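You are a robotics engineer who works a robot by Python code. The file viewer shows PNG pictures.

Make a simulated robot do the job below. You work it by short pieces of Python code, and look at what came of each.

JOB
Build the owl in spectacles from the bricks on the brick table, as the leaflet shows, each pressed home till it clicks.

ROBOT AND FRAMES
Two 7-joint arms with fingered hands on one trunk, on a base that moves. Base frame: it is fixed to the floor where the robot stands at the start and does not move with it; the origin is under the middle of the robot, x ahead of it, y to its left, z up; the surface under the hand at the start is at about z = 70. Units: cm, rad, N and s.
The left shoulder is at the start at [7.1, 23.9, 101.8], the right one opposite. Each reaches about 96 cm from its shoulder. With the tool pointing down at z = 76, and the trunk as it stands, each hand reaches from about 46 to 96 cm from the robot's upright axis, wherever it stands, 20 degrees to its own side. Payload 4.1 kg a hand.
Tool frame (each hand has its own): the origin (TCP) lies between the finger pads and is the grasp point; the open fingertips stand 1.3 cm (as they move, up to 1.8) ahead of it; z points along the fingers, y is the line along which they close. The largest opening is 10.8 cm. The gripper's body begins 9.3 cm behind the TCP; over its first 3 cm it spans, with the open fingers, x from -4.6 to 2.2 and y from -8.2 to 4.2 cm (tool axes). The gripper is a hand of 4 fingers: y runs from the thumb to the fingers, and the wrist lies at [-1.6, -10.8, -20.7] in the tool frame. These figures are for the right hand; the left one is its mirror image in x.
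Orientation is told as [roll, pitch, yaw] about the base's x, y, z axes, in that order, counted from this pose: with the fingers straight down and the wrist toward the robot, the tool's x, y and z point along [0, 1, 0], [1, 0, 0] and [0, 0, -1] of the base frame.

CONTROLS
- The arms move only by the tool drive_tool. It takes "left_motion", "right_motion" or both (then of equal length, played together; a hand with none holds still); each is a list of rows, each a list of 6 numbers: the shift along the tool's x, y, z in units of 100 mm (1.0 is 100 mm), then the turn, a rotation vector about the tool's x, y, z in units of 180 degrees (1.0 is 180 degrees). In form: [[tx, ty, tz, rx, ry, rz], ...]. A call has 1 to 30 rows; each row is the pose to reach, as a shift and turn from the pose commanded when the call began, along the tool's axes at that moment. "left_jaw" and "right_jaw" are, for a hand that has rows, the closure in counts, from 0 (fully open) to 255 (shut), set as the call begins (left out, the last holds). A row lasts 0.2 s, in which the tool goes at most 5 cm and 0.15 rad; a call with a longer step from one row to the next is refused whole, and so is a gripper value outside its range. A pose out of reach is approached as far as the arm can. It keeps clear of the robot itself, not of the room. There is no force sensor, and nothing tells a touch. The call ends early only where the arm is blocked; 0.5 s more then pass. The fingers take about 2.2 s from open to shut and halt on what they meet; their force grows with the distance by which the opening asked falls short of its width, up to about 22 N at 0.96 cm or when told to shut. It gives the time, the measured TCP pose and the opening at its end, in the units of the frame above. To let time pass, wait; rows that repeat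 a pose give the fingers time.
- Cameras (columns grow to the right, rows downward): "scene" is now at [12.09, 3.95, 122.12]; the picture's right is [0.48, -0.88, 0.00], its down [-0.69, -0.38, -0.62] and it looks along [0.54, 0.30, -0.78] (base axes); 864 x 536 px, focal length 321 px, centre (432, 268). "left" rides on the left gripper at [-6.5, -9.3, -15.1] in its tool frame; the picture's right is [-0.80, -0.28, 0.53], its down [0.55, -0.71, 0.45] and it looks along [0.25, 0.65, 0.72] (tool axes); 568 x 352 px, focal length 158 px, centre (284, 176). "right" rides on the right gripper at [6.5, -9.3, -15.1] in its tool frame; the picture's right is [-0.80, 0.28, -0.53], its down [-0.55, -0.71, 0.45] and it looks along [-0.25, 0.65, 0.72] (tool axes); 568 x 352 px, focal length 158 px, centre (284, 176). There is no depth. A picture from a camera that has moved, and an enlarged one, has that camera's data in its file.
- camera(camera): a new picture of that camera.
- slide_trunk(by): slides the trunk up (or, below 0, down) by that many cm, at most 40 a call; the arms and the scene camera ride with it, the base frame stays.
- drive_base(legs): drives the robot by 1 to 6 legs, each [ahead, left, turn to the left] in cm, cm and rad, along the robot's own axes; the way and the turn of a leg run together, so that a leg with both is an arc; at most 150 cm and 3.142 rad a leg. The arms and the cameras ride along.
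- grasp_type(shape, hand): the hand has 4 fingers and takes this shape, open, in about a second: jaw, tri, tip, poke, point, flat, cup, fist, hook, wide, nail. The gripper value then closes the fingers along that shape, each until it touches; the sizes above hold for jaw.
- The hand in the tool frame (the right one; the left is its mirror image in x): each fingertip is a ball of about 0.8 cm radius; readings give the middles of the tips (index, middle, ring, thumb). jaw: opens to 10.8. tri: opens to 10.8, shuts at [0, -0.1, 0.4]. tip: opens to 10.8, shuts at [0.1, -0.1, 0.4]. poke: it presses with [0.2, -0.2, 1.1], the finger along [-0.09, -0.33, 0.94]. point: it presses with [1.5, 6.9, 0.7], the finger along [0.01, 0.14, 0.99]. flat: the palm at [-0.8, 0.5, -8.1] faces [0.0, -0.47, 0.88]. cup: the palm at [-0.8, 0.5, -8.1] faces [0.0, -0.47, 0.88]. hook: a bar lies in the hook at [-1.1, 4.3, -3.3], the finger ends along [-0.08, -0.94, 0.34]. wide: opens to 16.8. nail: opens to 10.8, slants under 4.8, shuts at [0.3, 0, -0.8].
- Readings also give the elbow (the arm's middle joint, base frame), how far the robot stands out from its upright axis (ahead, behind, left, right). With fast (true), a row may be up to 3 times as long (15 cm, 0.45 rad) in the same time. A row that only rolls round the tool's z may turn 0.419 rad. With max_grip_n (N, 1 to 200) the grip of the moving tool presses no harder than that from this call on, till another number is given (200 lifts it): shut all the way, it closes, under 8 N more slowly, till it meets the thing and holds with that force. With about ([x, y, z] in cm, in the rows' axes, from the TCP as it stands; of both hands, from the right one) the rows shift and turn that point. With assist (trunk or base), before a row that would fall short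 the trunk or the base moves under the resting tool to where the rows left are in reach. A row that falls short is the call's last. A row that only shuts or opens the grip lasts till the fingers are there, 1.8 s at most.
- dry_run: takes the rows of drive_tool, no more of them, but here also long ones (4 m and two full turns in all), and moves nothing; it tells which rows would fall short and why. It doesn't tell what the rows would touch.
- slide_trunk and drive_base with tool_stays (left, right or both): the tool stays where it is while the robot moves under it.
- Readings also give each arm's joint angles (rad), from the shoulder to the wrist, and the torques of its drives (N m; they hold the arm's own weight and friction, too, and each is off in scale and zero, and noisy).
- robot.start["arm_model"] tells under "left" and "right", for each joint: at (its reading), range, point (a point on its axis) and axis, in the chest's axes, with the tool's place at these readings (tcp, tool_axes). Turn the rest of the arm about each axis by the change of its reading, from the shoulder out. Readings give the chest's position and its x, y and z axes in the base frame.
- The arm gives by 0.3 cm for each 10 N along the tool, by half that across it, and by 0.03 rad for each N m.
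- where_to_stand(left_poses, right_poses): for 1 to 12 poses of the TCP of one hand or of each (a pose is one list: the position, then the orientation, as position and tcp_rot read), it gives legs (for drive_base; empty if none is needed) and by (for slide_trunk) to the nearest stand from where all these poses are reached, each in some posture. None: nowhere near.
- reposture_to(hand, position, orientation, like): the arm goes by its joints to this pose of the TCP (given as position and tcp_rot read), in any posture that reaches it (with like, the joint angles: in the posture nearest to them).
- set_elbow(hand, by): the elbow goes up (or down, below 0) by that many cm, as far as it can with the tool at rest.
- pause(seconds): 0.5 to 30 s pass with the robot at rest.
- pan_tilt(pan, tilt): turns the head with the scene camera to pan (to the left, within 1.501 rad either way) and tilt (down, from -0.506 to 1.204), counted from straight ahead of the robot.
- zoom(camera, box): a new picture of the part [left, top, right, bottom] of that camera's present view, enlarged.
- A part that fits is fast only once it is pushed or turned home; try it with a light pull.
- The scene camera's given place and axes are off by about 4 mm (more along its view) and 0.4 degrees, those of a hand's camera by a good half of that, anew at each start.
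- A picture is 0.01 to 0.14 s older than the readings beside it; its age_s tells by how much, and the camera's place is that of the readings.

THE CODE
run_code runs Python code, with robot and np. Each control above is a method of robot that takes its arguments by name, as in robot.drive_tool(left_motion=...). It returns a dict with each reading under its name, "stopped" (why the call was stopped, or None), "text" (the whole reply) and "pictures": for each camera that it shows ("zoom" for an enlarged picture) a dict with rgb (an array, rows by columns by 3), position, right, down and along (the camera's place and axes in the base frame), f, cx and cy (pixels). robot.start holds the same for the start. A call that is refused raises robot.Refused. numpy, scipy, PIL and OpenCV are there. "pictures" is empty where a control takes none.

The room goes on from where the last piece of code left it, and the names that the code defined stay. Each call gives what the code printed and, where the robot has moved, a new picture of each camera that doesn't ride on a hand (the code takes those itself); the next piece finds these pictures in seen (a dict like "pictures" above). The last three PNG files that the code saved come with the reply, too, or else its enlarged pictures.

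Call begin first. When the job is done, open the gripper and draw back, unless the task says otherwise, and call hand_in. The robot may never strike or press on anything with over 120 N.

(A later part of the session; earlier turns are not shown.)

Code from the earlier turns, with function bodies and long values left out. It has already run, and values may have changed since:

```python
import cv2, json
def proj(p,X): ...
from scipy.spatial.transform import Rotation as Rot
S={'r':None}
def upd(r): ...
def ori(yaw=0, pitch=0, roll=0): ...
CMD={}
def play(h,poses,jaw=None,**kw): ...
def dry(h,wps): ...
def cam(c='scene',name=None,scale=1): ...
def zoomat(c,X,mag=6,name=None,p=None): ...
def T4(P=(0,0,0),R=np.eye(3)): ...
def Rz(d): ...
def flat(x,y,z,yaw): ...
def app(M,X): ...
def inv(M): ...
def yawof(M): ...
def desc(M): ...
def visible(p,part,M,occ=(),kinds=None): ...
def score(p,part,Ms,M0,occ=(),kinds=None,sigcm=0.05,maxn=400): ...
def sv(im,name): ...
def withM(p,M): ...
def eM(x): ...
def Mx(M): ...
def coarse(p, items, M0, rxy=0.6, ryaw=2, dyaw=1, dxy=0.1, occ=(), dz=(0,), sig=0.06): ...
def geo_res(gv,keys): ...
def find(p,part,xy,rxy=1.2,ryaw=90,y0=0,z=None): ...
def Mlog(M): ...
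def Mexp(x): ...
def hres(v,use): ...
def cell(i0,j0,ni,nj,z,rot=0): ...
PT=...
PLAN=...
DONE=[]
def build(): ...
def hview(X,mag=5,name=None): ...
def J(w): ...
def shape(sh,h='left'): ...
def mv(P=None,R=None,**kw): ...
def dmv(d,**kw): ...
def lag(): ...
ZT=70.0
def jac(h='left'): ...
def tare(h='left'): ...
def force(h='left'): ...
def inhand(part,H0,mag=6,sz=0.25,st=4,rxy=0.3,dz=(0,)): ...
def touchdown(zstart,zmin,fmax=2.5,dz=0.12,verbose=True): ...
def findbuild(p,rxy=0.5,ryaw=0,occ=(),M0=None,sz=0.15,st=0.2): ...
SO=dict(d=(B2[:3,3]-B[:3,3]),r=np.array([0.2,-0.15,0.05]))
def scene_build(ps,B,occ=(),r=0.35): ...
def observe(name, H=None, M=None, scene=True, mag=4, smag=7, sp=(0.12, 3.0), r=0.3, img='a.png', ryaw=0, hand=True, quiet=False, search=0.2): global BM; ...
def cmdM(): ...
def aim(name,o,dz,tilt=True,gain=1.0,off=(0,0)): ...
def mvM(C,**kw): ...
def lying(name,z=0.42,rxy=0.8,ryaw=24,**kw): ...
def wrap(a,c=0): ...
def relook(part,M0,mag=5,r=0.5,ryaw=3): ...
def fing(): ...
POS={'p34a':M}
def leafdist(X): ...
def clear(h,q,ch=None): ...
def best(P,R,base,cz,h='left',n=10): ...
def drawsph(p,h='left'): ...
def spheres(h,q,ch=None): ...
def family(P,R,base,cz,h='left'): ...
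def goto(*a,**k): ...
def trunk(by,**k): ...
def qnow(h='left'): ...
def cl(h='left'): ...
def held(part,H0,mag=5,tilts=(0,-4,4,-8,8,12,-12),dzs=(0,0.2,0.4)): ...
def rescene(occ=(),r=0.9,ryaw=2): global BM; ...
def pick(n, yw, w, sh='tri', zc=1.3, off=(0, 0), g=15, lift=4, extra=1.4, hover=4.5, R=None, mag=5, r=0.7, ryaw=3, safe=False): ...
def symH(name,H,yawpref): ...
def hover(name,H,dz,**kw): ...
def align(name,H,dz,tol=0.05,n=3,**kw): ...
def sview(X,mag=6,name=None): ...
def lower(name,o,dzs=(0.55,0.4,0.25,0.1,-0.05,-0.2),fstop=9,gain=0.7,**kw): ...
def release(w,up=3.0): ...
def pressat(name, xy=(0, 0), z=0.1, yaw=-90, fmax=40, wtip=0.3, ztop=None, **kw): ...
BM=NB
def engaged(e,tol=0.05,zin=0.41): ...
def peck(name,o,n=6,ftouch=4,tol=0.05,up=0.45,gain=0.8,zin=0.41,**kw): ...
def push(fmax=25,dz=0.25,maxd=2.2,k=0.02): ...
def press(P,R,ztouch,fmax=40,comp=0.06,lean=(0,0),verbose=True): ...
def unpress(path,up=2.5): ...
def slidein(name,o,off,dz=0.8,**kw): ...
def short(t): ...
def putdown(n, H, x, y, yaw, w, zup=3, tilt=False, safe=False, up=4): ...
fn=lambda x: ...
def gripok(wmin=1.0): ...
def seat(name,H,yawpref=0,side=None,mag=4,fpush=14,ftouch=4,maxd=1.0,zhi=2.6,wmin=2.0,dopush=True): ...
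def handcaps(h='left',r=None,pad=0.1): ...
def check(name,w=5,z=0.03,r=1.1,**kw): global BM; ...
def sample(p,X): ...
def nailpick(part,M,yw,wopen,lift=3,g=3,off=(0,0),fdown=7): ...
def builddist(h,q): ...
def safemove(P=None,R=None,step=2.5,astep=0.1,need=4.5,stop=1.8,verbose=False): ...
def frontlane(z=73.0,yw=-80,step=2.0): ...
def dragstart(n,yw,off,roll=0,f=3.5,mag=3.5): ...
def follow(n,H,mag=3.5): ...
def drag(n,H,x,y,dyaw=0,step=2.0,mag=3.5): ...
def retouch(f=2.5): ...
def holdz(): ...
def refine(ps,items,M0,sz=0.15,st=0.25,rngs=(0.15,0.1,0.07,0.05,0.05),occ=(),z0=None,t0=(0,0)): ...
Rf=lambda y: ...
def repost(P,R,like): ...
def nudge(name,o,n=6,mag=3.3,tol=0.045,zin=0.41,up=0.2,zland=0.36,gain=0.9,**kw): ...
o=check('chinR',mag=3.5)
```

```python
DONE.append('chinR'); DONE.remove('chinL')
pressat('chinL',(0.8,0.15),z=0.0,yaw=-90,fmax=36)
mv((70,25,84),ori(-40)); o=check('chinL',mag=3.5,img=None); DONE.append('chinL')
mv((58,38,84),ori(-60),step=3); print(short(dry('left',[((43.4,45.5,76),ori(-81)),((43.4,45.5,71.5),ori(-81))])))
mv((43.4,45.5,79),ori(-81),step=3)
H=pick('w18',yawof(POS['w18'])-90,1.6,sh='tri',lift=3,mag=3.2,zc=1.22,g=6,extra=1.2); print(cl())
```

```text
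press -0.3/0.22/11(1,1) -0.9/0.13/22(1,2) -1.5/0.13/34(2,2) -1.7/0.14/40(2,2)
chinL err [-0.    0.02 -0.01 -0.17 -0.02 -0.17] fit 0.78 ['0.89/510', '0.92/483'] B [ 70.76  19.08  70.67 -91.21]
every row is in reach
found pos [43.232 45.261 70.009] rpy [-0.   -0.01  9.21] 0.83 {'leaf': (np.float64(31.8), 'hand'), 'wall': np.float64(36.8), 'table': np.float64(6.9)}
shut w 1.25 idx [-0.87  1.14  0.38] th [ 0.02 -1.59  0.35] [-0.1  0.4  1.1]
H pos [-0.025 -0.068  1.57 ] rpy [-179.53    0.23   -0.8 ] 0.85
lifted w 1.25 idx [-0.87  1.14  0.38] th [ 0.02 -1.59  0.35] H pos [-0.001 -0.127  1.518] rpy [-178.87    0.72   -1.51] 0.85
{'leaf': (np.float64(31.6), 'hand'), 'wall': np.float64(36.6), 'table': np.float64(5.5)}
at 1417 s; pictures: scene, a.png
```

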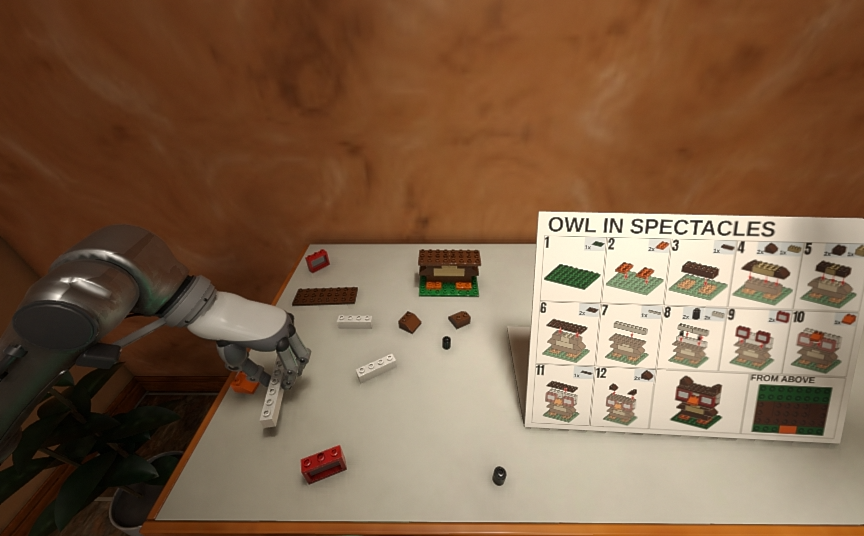

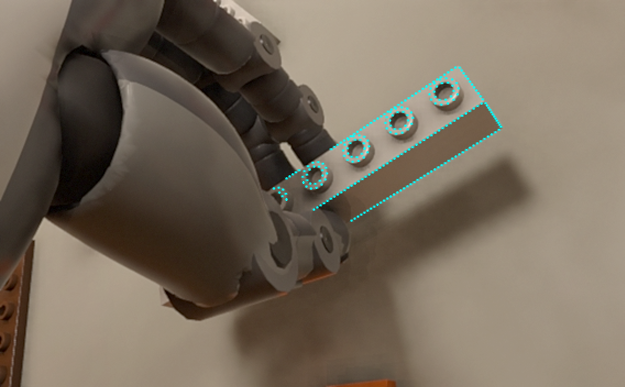

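```python
mv((56,41,75.2),ori(-50),step=2); gripok(1); mv((70,35,75.5),ori(-2),step=2); gripok(1); mv((71.5,33,82.3),step=2); gripok(1)
H,Mw,p,info=held(PT['b18'],H,3.2,tilts=(0,-2,2),dzs=(0,)); print(desc(H),info['good'])
o=seat('back',H,mag=3.0,wmin=0.9,fpush=9,maxd=0.5,zhi=1.8)
```

```text
pos [-0.048 -0.187  1.449] rpy [-179.03   -0.84   -0.86] 0.9270663762734846
{'leaf': (np.float64(5.4), 'fore'), 'wall': np.float64(11.7), 'table': np.float64(2.4)} w 1.47 idx [-0.88  1.21  0.46] th [ 0.03 -1.6   0.21]
back err [-0.02 -0.02  0.93 -0.55 -0.44  0.  ] fit 0.73 ['0.91/260', '0.96/206'] B [ 70.8   19.02  70.66 -91.11]
lower 0.40:0(-0,-0) 0.25:4(0,0) w 1.45 idx [-0.88  1.21  0.46] th [-0.03 -1.56  0.15]
back err [-0.01  0.01  0.37  0.17 -0.12 -0.07] fit 0.73 ['0.89/262', '0.95/200'] B [ 70.79  18.99  70.6  -91.18]
push -0.2/-0.11/7(1,0) -0.5/-0.12/11(1,0) w 1.34 idx [-0.88  1.21  0.46] th [-0.01 -1.67  0.29]
back err [-0.01  0.02  0.34  0.24 -0.14 -0.1 ] fit 0.72 ['0.89/267', '0.94/191'] B [ 70.66  19.1   70.67 -91.16]
at 1430 s; pictures: scene, a.png
```

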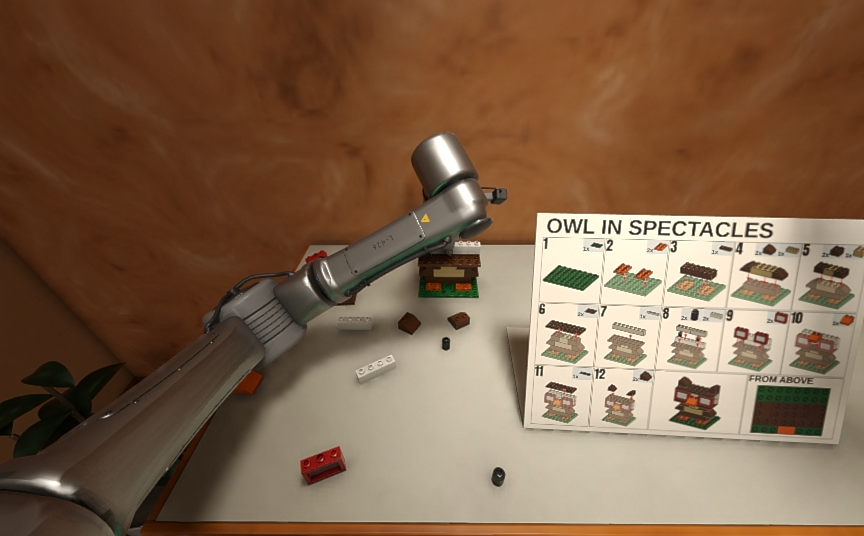

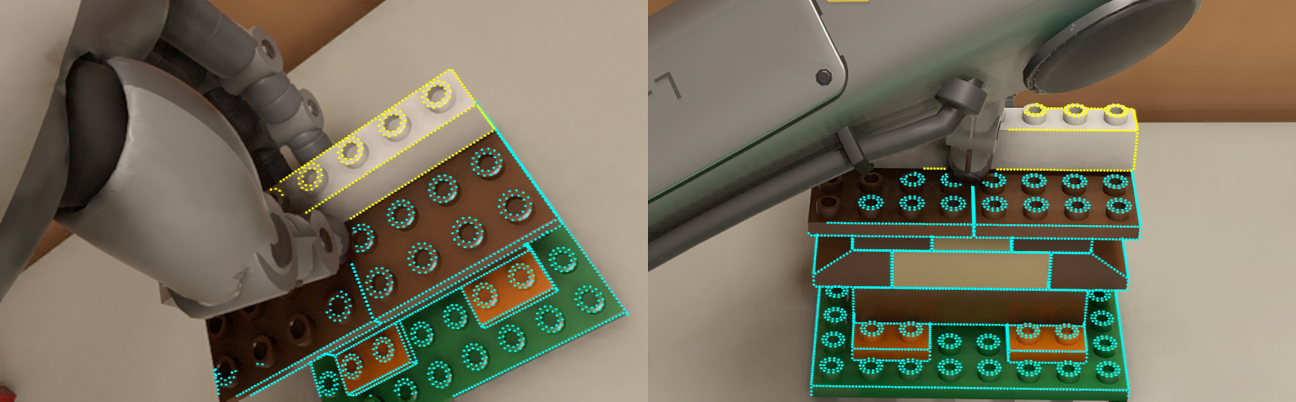

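```python
mv(jaw=255,max_grip_n=22,hold=1); push(27,maxd=1.3)
o=observe('back',M=T4((0,0,0.15))@PLAN['back'][1],mag=3,sp=(0.25,2),search=0)
```

```text
push -0.2/0.37/15(-0,1) -0.5/0.35/20(-2,4) -0.8/0.34/26(-0,3) -1.0/0.33/30(-1,3) w 1.24 idx [-0.94  1.12  0.39] th [-0.07 -1.45  0.2 ]
back err [0.01 0.03 0.1  1.71 0.44 0.26] fit 0.67 ['0.46/253', '0.43/178'] B [ 70.81  19.12  70.71 -91.19]
at 1433 s; pictures: scene, a.png
```

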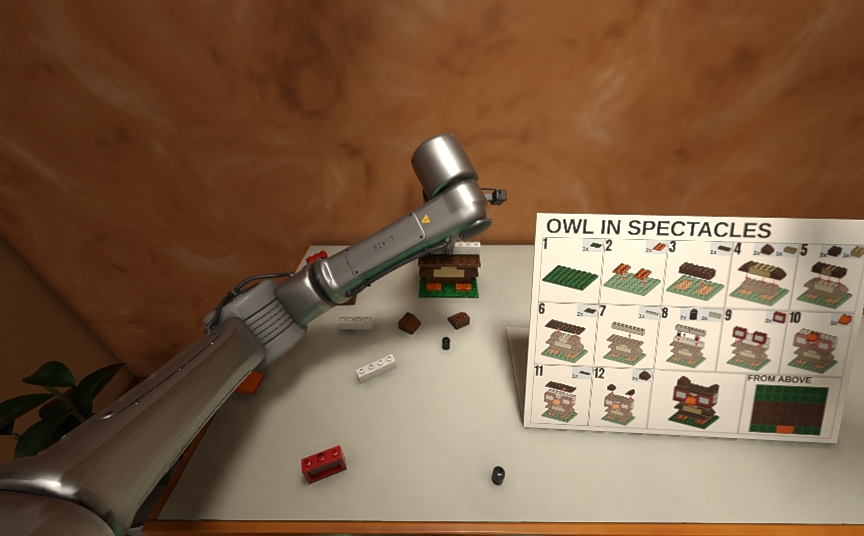

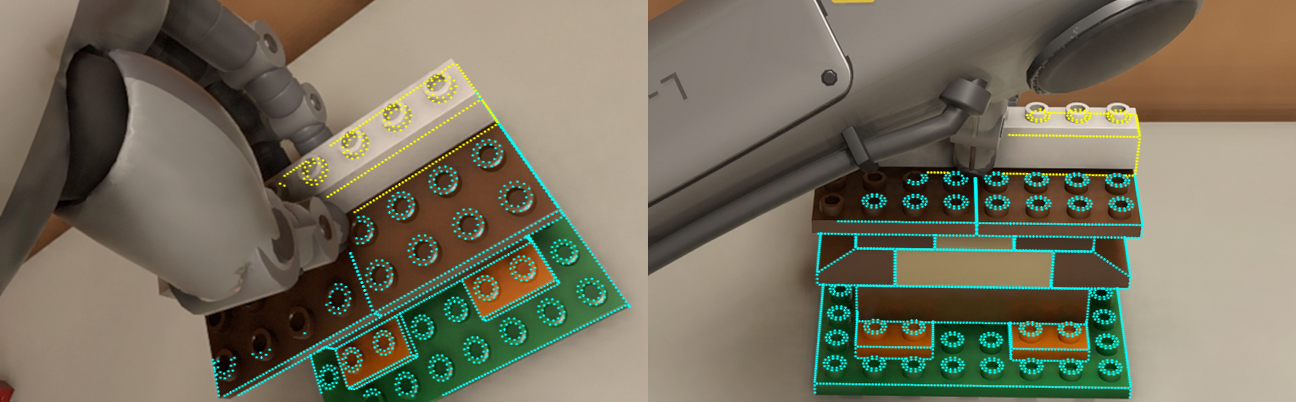

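```python
def seated(name,mag=3.5,img='a.png',zs=(0.02,0.17,0.33),ty=(0,),**kw):
    part=PT[PLAN[name][0]]; tr=PLAN[name][1]
    p=hview(app(BM,tr[:3,3]+[0,0,part.h/2]),mag); B,_=findbuild(p,0.3,0,occ=[(part,BM@tr)]); oc=[(q,B@m) for q,m in build()]
    cands=[T4(tr[:3,3]+[0,0,z],Rot.from_euler('y',t,degrees=True).as_matrix()@tr[:3,:3]) for z in np.arange(0,0.46,0.05) for t in ty]
    sc=score(p,part,[B@c for c in cands],B@cands[len(cands)//2],oc,sigcm=0.03); kw.setdefault('sp',(0.15,2))
    return observe(name,M=cands[int(np.argmax(sc))],mag=mag,search=0,img=img,**kw)
o=seated('back',3,ty=(-1,0,1),img=None)
release(3.0,4); upd(robot.set_elbow(hand='left',by=8)); print(cl())
o=seated('back',3,ty=(-1,0,1))
```

```text
back err [-0.01  0.01  0.34 -1.34  0.05  0.05] fit 0.74 ['0.90/258', '0.96/177'] B [ 70.81  19.12  70.72 -91.22]
{'leaf': (np.float64(5.5), 'hand'), 'wall': np.float64(11.8), 'table': np.float64(10.2)}
back err [-0.01  0.02  0.32 -1.59  0.01  0.02] fit 0.74 ['0.89/307', '0.92/443'] B [ 70.8   18.94  70.68 -91.1 ]
at 1439 s; pictures: scene, a.png
```

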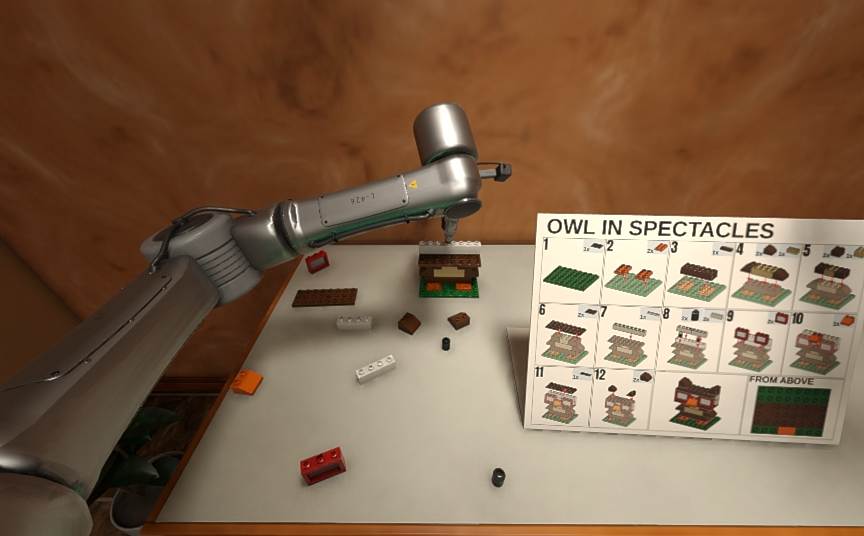

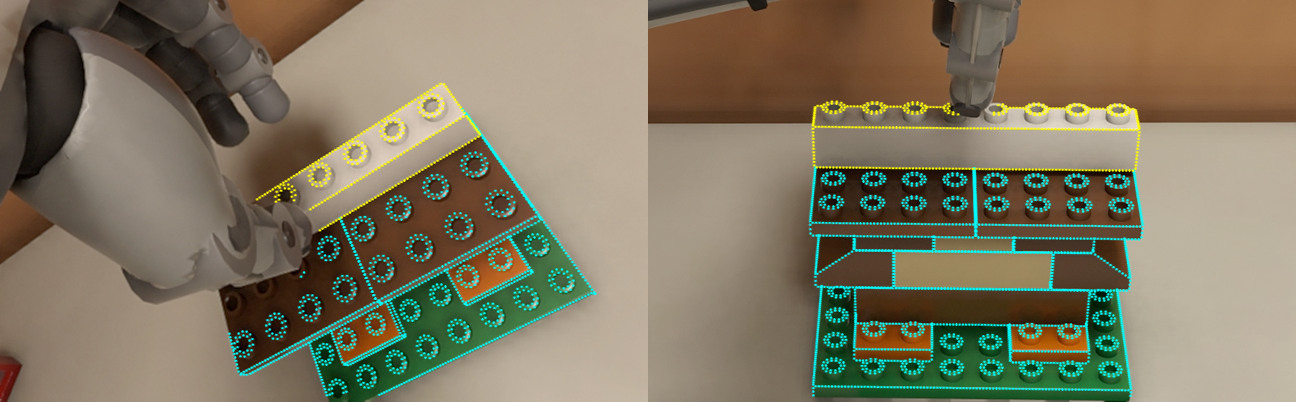

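```python
def check(name,w=5,z=0.03,r=1.1,ty=(0,),**kw):
    global BM
    mv(jaw=J(w),hold=5)
    its=build()+[(PT[PLAN[name][0]],T4((0,0,z))@PLAN[name][1])]
    p=hview(app(BM,PLAN[name][1][:3,3]*[0.3,1,0.7]),3.2); M,_=coarse(p,its,BM,r,3,3,0.2,sig=0.1); M,_=coarse(p,its,M,0.2,1.5,1.5,0.1); BM=flat(M[0,3],M[1,3],BM[2,3],yawof(M))
    return seated(name,ty=ty,**kw)
pressat('back',(0,0.05),z=0.32,yaw=-90,fmax=50,wtip=0.2)
mv((70,22,87),ori(-40)); o=check('back',mag=3,ty=(-1.5,-0.7,0,0.7,1.5))
```

```text
press -0.3/0.11/11(-0,-0) -0.9/-0.03/20(-2,1) -1.5/-0.32/30(-1,0) -2.1/-0.34/41(-0,-0) -2.5/-0.40/47(-3,1) -2.7/-0.41/53(-1,1)
back err [ 0.01  0.03  0.02  0.74 -0.09 -0.05] fit 0.78 ['0.88/452', '0.97/432'] B [ 71.02  19.07  70.68 -90.9 ]
at 1459 s; pictures: scene, a.png
```

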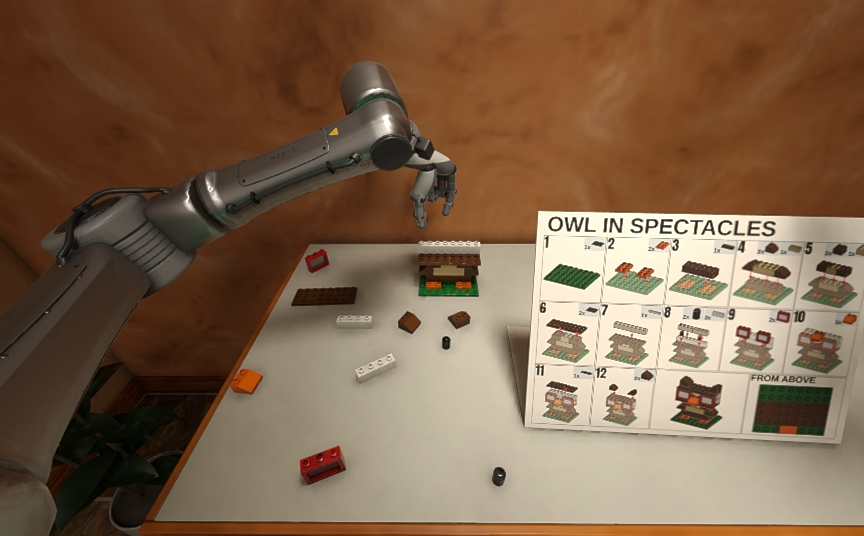

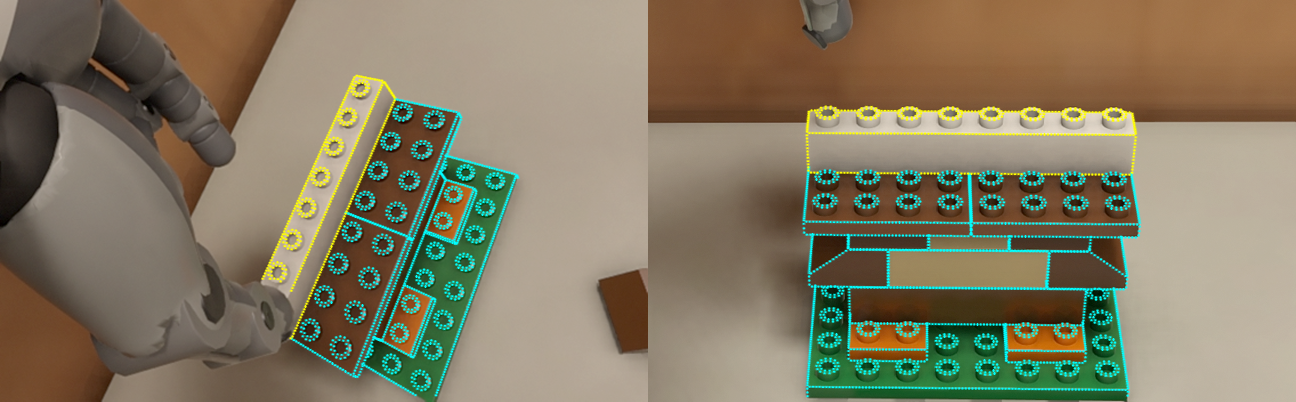

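```python
DONE.append('back')
robot.pan_tilt(pan=-0.75,tilt=0.6); pl=cam('scene')
def leafpt(a,b):  # a: 0 left..1 right, b: 0 bottom..1 top
    BLp,BRp,TLp,TRp=np.array([38.6,8.7,70.6]),np.array([36.9,-33.1,70.6]),np.array([53.6,8.6,97]),np.array([51.8,-33.3,97])
    return (BLp*(1-a)+BRp*a)*(1-b)+(TLp*(1-a)+TRp*a)*b
z8=zoomat('scene',leafpt(0.5,0.45),8,'a.png'); z9=zoomat('scene',leafpt(0.69,0.44),8,'b.png'); zf=zoomat('scene',leafpt(0.55,0.15),8,'c.png')
robot.pan_tilt(pan=0,tilt=0.65);
```

```text
at 1462 s; pictures: scene, a.png, b.png, c.png
```

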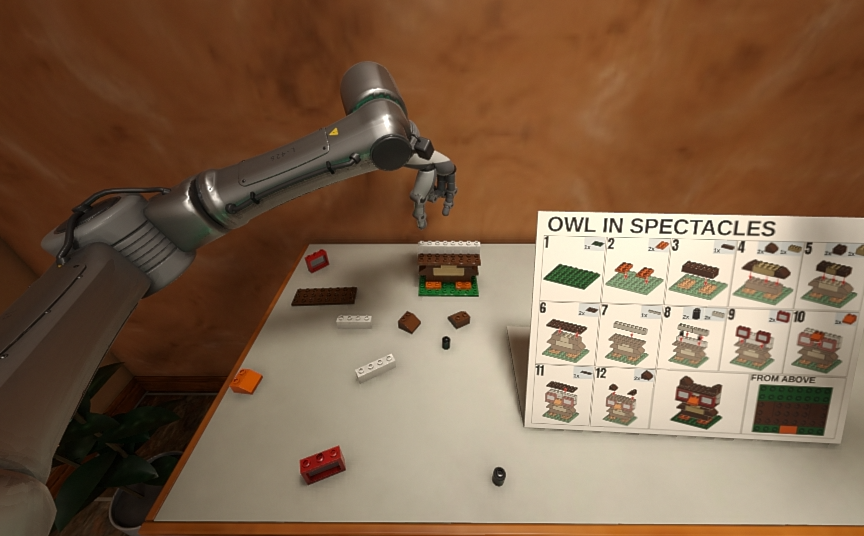

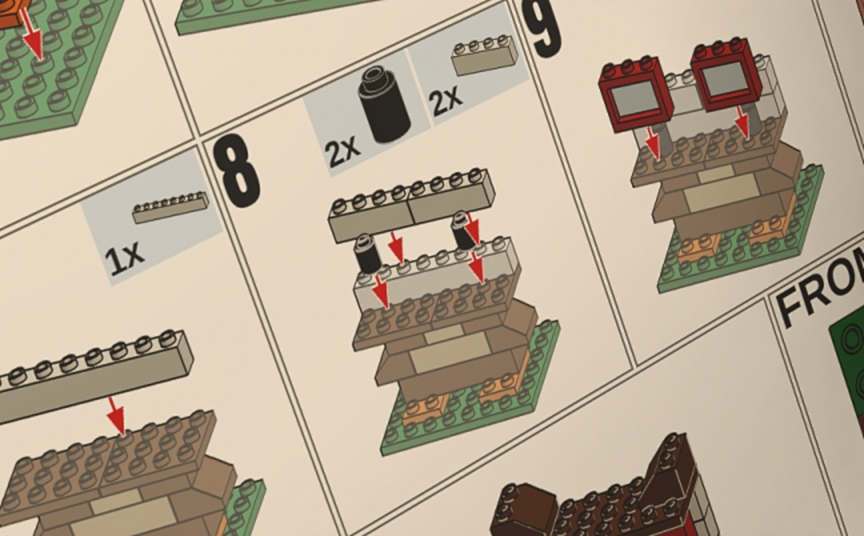

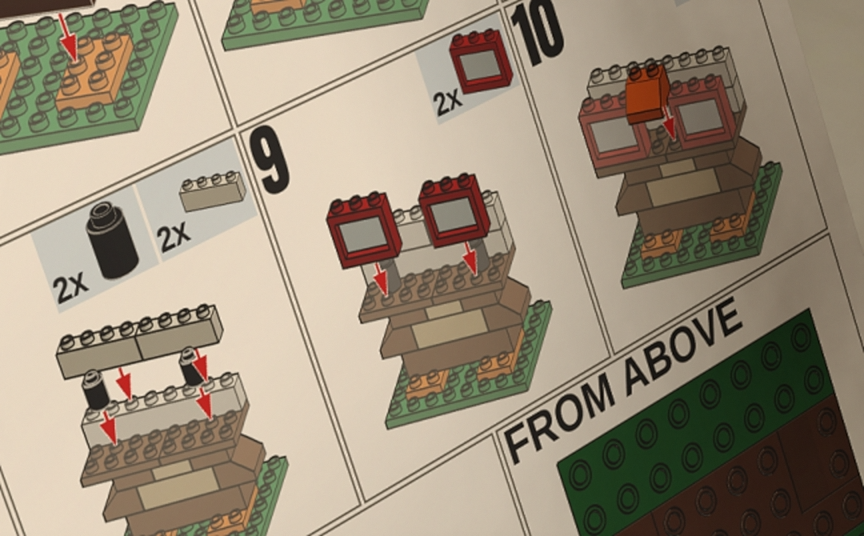

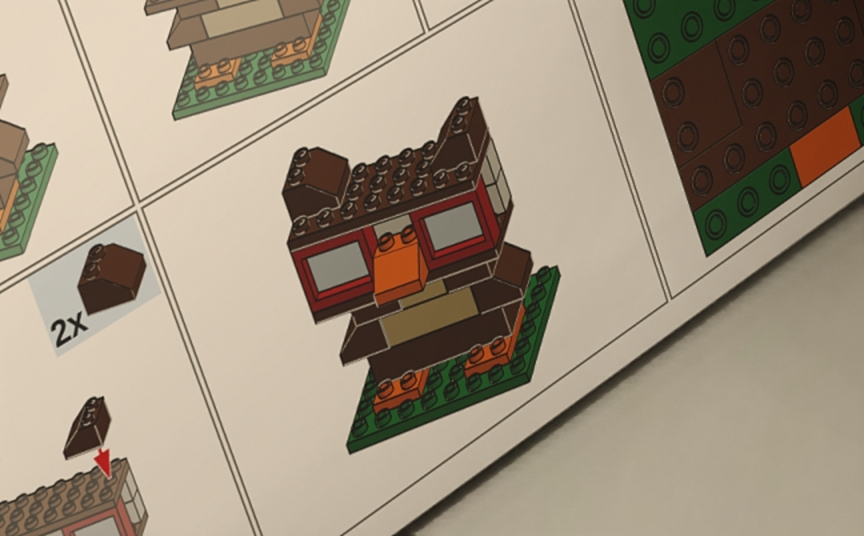

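```python
def rectify(p,a0,a1,b0,b1,W=640):
    Hh=int(W*(b1-b0)*30.4/((a1-a0)*41.9)); A,Bq=np.meshgrid(np.linspace(a0,a1,W),np.linspace(b1,b0,Hh))
    X=leafpt(A[...,None],Bq[...,None]); uv=proj(p,X).astype(np.float32)-0.5
    return cv2.remap(np.asarray(p['rgb']),uv[...,0],uv[...,1],cv2.INTER_CUBIC)
r8=rectify(z8,0.415,0.565,0.31,0.535); r9=rectify(z9,0.595,0.745,0.31,0.535); print(r8.shape)
sv(np.hstack([r8,r9]),'a.png')
```

```text
(696, 640, 3)
at 1462 s; pictures: a.png
```

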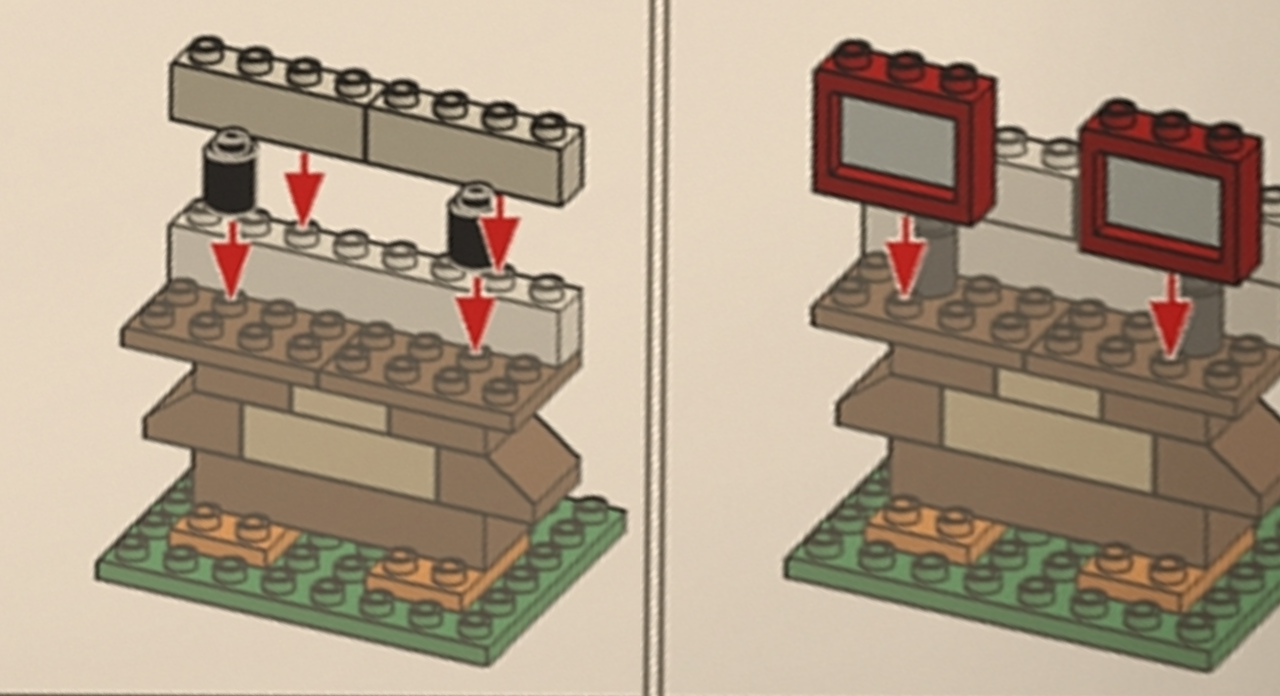

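```python
import inspect
r=robot.camera(camera='scene')
from PIL import Image
Image.fromarray(r['pictures']['scene']['rgb']).resize((1296,804)).save('s.png')
r=robot.camera(camera='left')
Image.fromarray(r['pictures']['left']['rgb']).resize((1136,704)).save('l.png')
print(cl(),qnow().round(2),fing())
for k in ['rnd','b14','win','sl','p38']:
    p=PT[k]; print(k,p.kind,p.nx,p.ny,p.h)
```

```text
{'leaf': (np.float64(13.1), 'hand'), 'wall': np.float64(12.9), 'table': np.float64(13.0)} [ 1.4   0.68 -0.92  1.78  1.2  -1.36  0.65] w 4.74 idx [0.03 3.26 0.46] th [ 0.33 -3.26  0.33]
rnd round 1 1 1.9
b14 box 4 1 1.9
win box 3 1 3.82
sl slope 2 2 1.9
p38 box 8 3 0.62
at 1462 s; pictures: s.png, l.png
```

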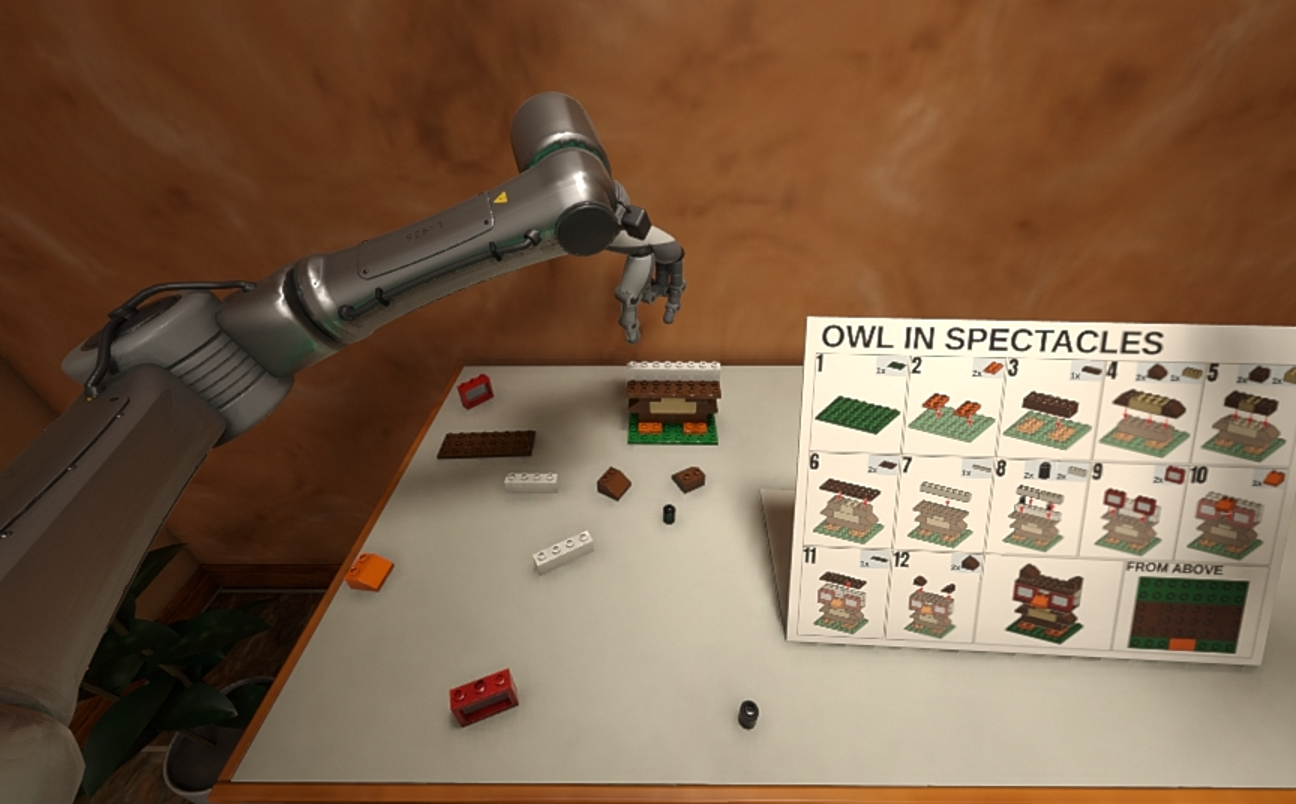

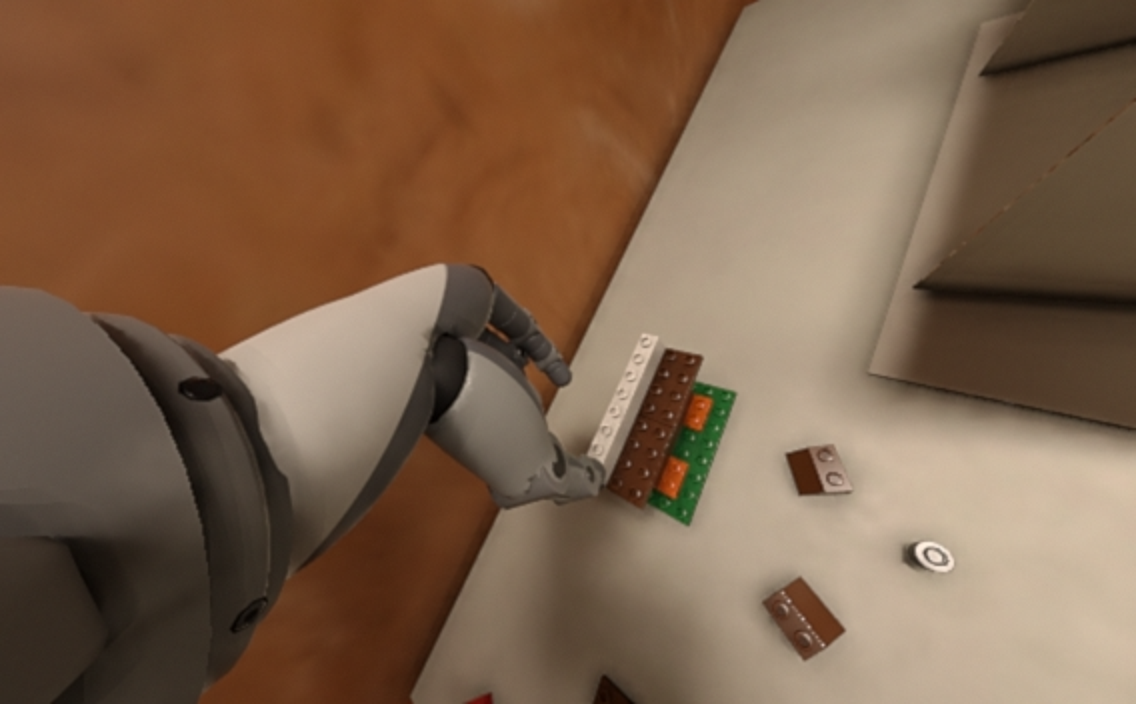

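```python
print(np.array(S['r']['left_fingertips']).round(2))
_observe0=observe
def observe(name,*a,**k):
    o=_observe0(name,*a,**k)
    if PT[PLAN[name][0]].kind=='round':
        tr=PLAN[name][1]; Mr=o['Mr']@T4(R=Rz(-o['e'][5]))
        E=T4(Mr[:3,3]-tr[:3,3],Mr[:3,:3]@tr[:3,:3].T)
        o.update(E=E,e=Mx(E),Mr=Mr,Mw=o['B']@Mr,H=inv(o['tool'])@o['B']@Mr)
    return o
safemove((58,24,84),ori(-90,0,6),need=3)
POS['blkb']=flat(53.07,20.08,ZT,-90)
H=pick('blkb',-90,1.56,sh='tip',zc=1.28,off=(0,-0.08),g=4,lift=2,extra=1.6,R=lambda y:ori(y,0,6),mag=6)
print(cl(),qnow().round(2))
```

```text
[[ 0.03  3.26  0.46]
 [ 0.87 -0.41 -5.04]
 [ 2.71 -0.78 -5.96]
 [ 0.33 -3.26  0.33]]
safemove ok: least leaflet 10.3 wall 14.4 q [ 1.26  0.8  -0.79  2.06  1.61 -1.3  -0.14]
found pos [53.185 19.917 69.991] rpy [  0.   0. -90.] 0.85 {'leaf': (np.float64(6.0), 'hand'), 'wall': np.float64(27.0), 'table': np.float64(5.1)}
shut w 0.82 idx [-0.11  1.26  0.51] th [ 0.01 -1.47  0.34] [ 0.5 -0.5  0.7]
H pos [-0.042  0.076  1.858] rpy [173.89  -0.26  88.24] 0.74
lifted w 0.82 idx [-0.11  1.26  0.51] th [ 0.01 -1.47  0.34] H pos [-0.059  0.004  1.839] rpy [174.02  -1.72  88.39] 0.76
{'leaf': (np.float64(6.0), 'hand'), 'wall': np.float64(27.2), 'table': np.float64(4.6)} [ 1.12  0.73 -0.96  2.21  1.32 -1.19  0.01]
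at 1474 s; pictures: scene, a.png
```

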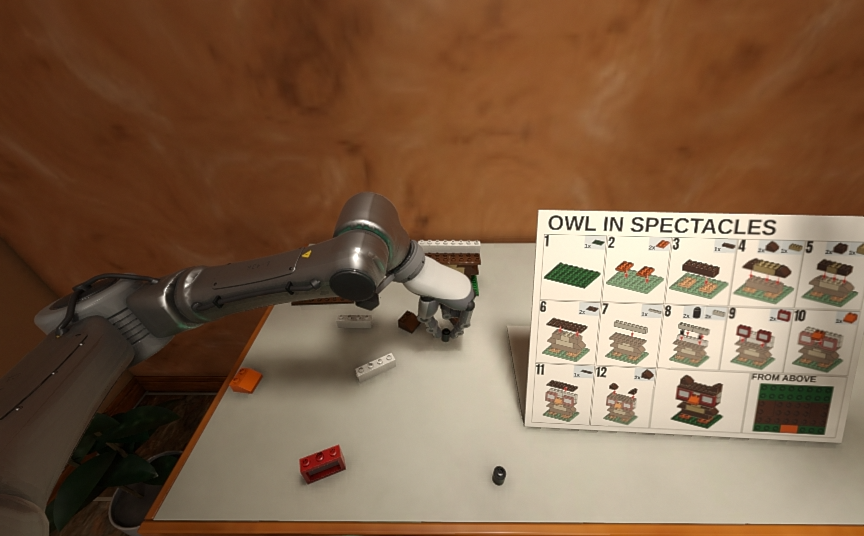

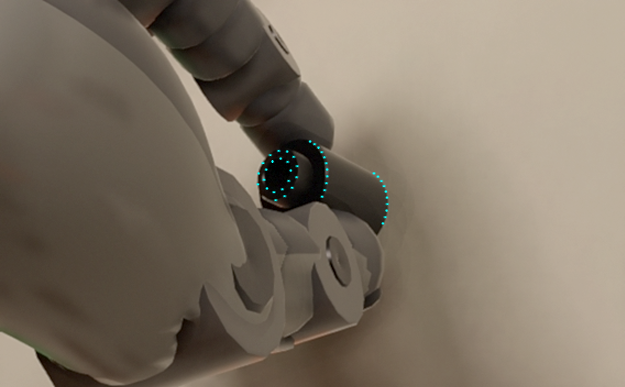

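```python
dmv((0,0,2),step=1.0); gripok(0.5)
mv((63,16.5,78),step=1.8); gripok(0.5)
H=symH('eyeR',H,-90)
C=BM@T4((0,-2.5,2.8))@PLAN['eyeR'][1]@inv(H); print(desc(C))
mv(np.r_[CMD['left'][0][:2],C[2,3]],step=1.8); mvM(C,step=1.5); gripok(0.5)
C=BM@T4((0,-0.5,2.6))@PLAN['eyeR'][1]@inv(H); mvM(C,step=1.2,hold=1); print(cl(),fing())
o=observe('eyeR',H,mag=4)
```

```text
pos [67.523 15.174 82.314] rpy [178.45  -6.03   0.16]
{'leaf': (np.float64(11.5), 'hand'), 'wall': np.float64(10.8), 'table': np.float64(10.4)} w 0.99 idx [-0.04  1.11  0.5 ] th [-0.04 -1.64  0.26]
eyeR err [-0.   -0.39  2.42 -1.52  0.18  0.05] fit 0.77 ['0.77/40', '0.23/61'] B [ 70.87  19.02  70.72 -90.91]
at 1479 s; pictures: scene, a.png
```

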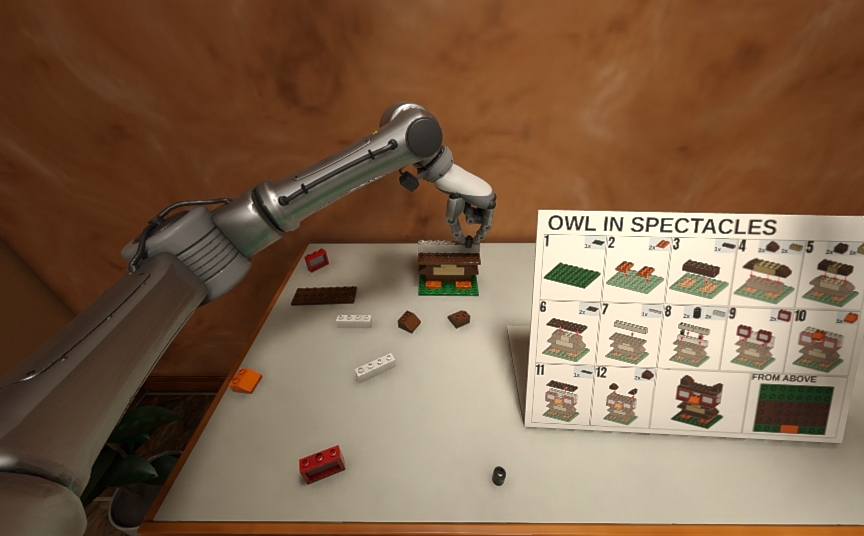

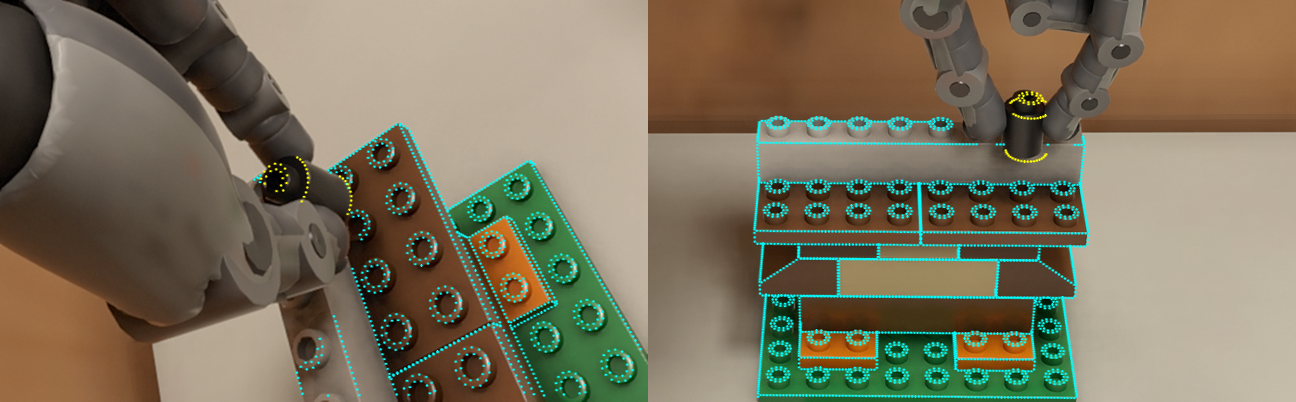

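```python
import re
print(type(PT['rnd']), [k for k in vars(PT['rnd'])])
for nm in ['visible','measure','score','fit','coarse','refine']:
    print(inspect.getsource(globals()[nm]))
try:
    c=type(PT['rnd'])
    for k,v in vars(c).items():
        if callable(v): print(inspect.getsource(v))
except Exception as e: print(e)
```

```text
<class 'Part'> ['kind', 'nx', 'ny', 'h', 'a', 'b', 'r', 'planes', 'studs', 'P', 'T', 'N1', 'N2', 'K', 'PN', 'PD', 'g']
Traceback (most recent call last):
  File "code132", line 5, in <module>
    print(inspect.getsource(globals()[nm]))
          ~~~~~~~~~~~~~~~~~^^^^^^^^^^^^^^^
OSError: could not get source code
at 1479 s; pictures: none, as the robot has not moved
```

```python
p=PT['rnd']; print(p.r,p.a,p.b,p.g,len(p.P))
for k in np.unique(p.K):
    m=p.K==k; print(k,m.sum(),np.unique(p.P[m][:,2].round(2)),np.unique(np.linalg.norm(p.P[m][:,:2],axis=1).round(2)))
for i in (0,40,80,100,len(p.P)-1): print(p.K[i],p.P[i].round(2),p.T[i].round(2),p.N1[i].round(2),p.N2[i].round(2))
```

```text
0.78 0.79 0.79 {'pitch': 1.6, 'hb': 1.9, 'hp': 0.62, 'hs': 0.42, 'ro': 0.445, 'ri': 0.3, 'lip': 0.62, 'cl': 0.01} 104
0.0 40 [1.9] [0.78]
1.0 14 [2.32] [0.44 0.45]
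2.0 10 [2.32] [0.3]
3.0 40 [0.] [0.78]
0.0 [0.78 0.   1.9 ] [-0.  1.  0.] [0. 0. 1.] [1. 0. 0.]
3.0 [0.78 0.   0.  ] [-0.  1.  0.] [ 0.  0. -1.] [1. 0. 0.]
1.0 [0.44 0.   2.32] [-0.  1.  0.] [0. 0. 1.] [0. 0. 1.]
2.0 [-0.24 -0.18  2.32] [ 0.59 -0.81  0.  ] [0. 0. 1.] [0. 0. 1.]
2.0 [ 0.24 -0.18  2.32] [0.59 0.81 0.  ] [0. 0. 1.] [0. 0. 1.]
at 1479 s; pictures: none, as the robot has not moved
```

```python
p=PT['rnd']
if not (p.K==4).any():
    az=np.radians(np.arange(0,360,4)); zs=np.linspace(0.25,1.7,10)
    A,Z=[x.ravel() for x in np.meshgrid(az,zs)]
    p.P=np.r_[p.P,np.c_[p.r*np.cos(A),p.r*np.sin(A),Z]]; p.T=np.r_[p.T,np.tile([0,0,1.],(len(A),1))]
    p.N1=np.r_[p.N1,np.c_[np.cos(A+.8),np.sin(A+.8),0*A]]; p.N2=np.r_[p.N2,np.c_[np.cos(A-.8),np.sin(A-.8),0*A]]; p.K=np.r_[p.K,np.full(len(A),4.)]
    _visible0=visible
def visible(p,part,M,occ=(),kinds=None):
    i=_visible0(p,part,M,occ,kinds)
    if part.kind=='round' and len(i):
        c=app(inv(M),np.array(p['position'],float)); th=np.arctan2(c[1],c[0]); d=np.arccos(part.r/np.hypot(c[0],c[1]))
        a=np.arctan2(part.P[i,1],part.P[i,0]); w=lambda x:np.abs((x+np.pi)%(2*np.pi)-np.pi)
        ok=(part.K[i]!=4)|(np.minimum(w(a-th-d),w(a-th+d))<=np.radians(2.001)); i=i[ok]
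    return i
def raysearch(name,o,rng=0.5):
    part=PT[PLAN[name][0]]; p,ps=o['pics']; c=o['Mw'][:3,3]+[0,0,part.h/2]; v=c-p['position']; v/=np.linalg.norm(v)
    ts=np.arange(-rng,rng+.01,0.05); Ms=[o['Bs']@inv(o['B'])@T4(t*v)@o['Mw'] for t in ts]
    sc=score(ps,part,Ms,Ms[len(ts)//2],[(q,o['Bs']@m) for q,m in build()],sigcm=0.04); t=ts[np.argmax(sc)]
    print('ray',t,sc.round(2)); return inv(o['tool'])@T4(t*v)@o['Mw']
H=raysearch('eyeR',o)
o=observe('eyeR',H,mag=4,smag=9); print(desc(o['H']))
```

```text
ray -0.30000000000000004 [ 0.11  0.2   0.3   0.38  0.41  0.4   0.35  0.28  0.21  0.15  0.08  0.02 -0.03 -0.06 -0.09 -0.1  -0.11 -0.12 -0.12 -0.12 -0.11]
eyeR err [-0.16 -0.5   2.63 -1.1  -0.59 -0.1 ] fit 0.81 ['0.75/52', '0.75/67'] B [ 70.87  19.02  70.73 -90.94]
pos [-0.17  -0.186  1.577] rpy [172.9   -0.38  91.15]
at 1479 s; pictures: a.png
```

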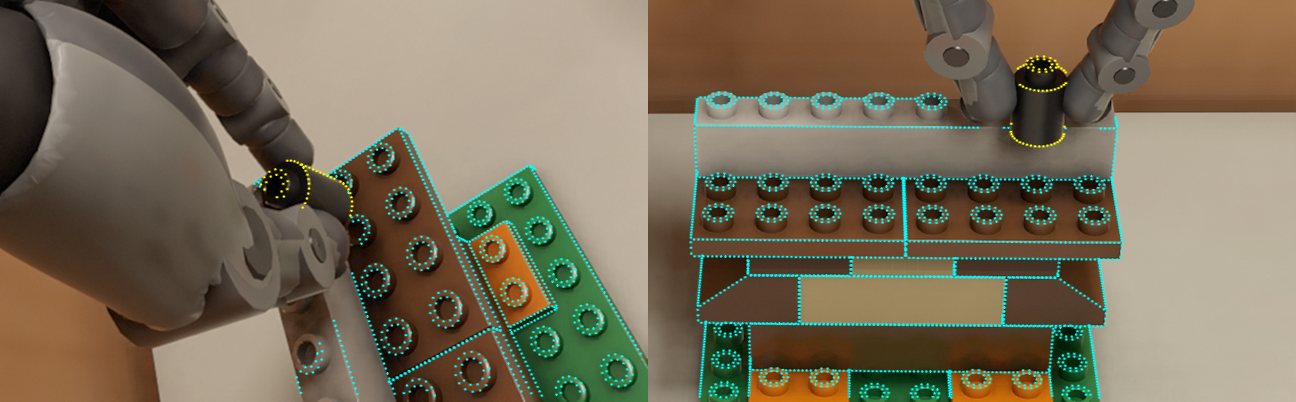

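```python
kw=dict(mag=4,smag=9)
o=slidein('eyeR',o,(0,-0.3),dz=0.8,**kw); gripok(0.5)
tare(); mvM(aim('eyeR',o,0.7,gain=0.9),step=0.3,hold=1); print(force().round(1),fing())
o=observe('eyeR',o['H'],**kw); print(desc(o['H']))
```

```text
slid in, F [0.1 0.2 0.3]
eyeR err [ 0.06 -0.24  0.87  0.23 -0.35 -0.23] fit 0.79 ['0.66/52', '0.71/66'] B [ 70.98  19.07  70.79 -90.89]
[ 0.2 -0.6 -1.3] w 0.99 idx [-0.04  1.11  0.5 ] th [-0.04 -1.64  0.26]
eyeR err [ 0.07 -0.05  0.72 -0.17 -0.49 -0.16] fit 0.78 ['0.73/53', '0.66/67'] B [ 70.91  19.04  70.76 -90.93]
pos [-0.167 -0.166  1.567] rpy [172.93   0.18  91.07]
at 1482 s; pictures: scene, a.png
```

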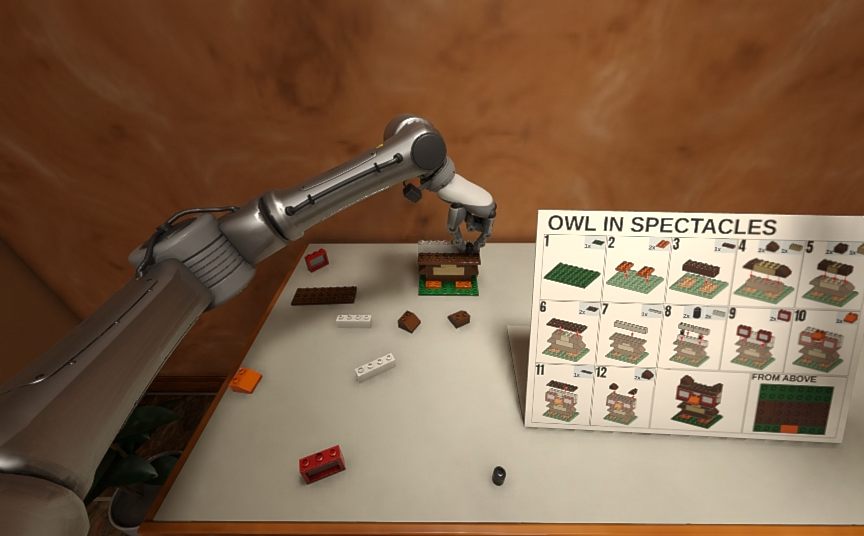

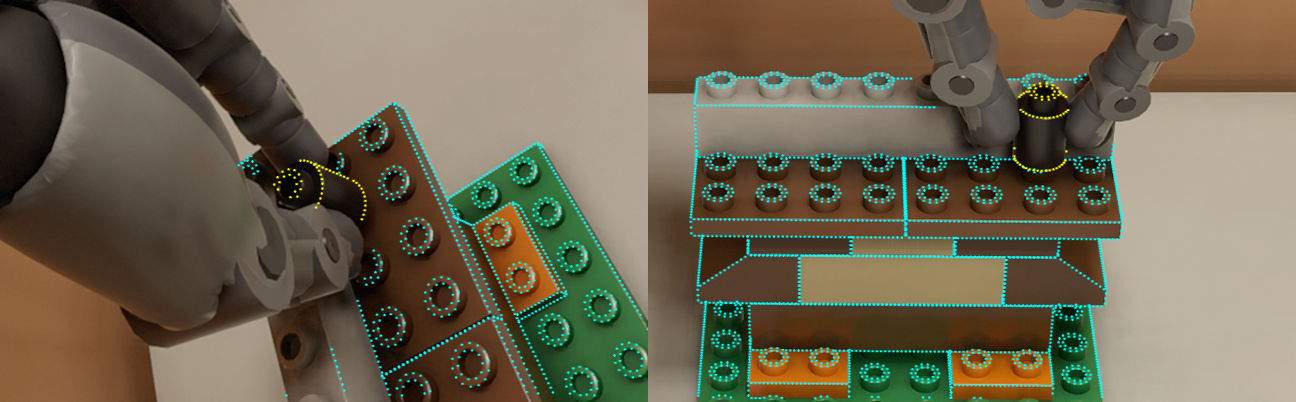

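```python
o=lower('eyeR',o,fstop=2.3,gain=0.85,**kw); gripok(0.5); print(desc(o['H']))
```

```text
lower 0.40:1(1,-0) 0.25:4(-1,0) w 1.04 idx [-0.14  1.15  0.43] th [-0.04 -1.64  0.26]
eyeR err [-0.09 -0.02  0.43  0.89 -1.16 -0.25] fit 0.79 ['0.79/55', '0.66/70'] B [ 70.79  19.19  70.69 -90.93]
pos [-0.172 -0.192  1.488] rpy [173.87   0.83  90.88]
at 1483 s; pictures: scene, a.png
```

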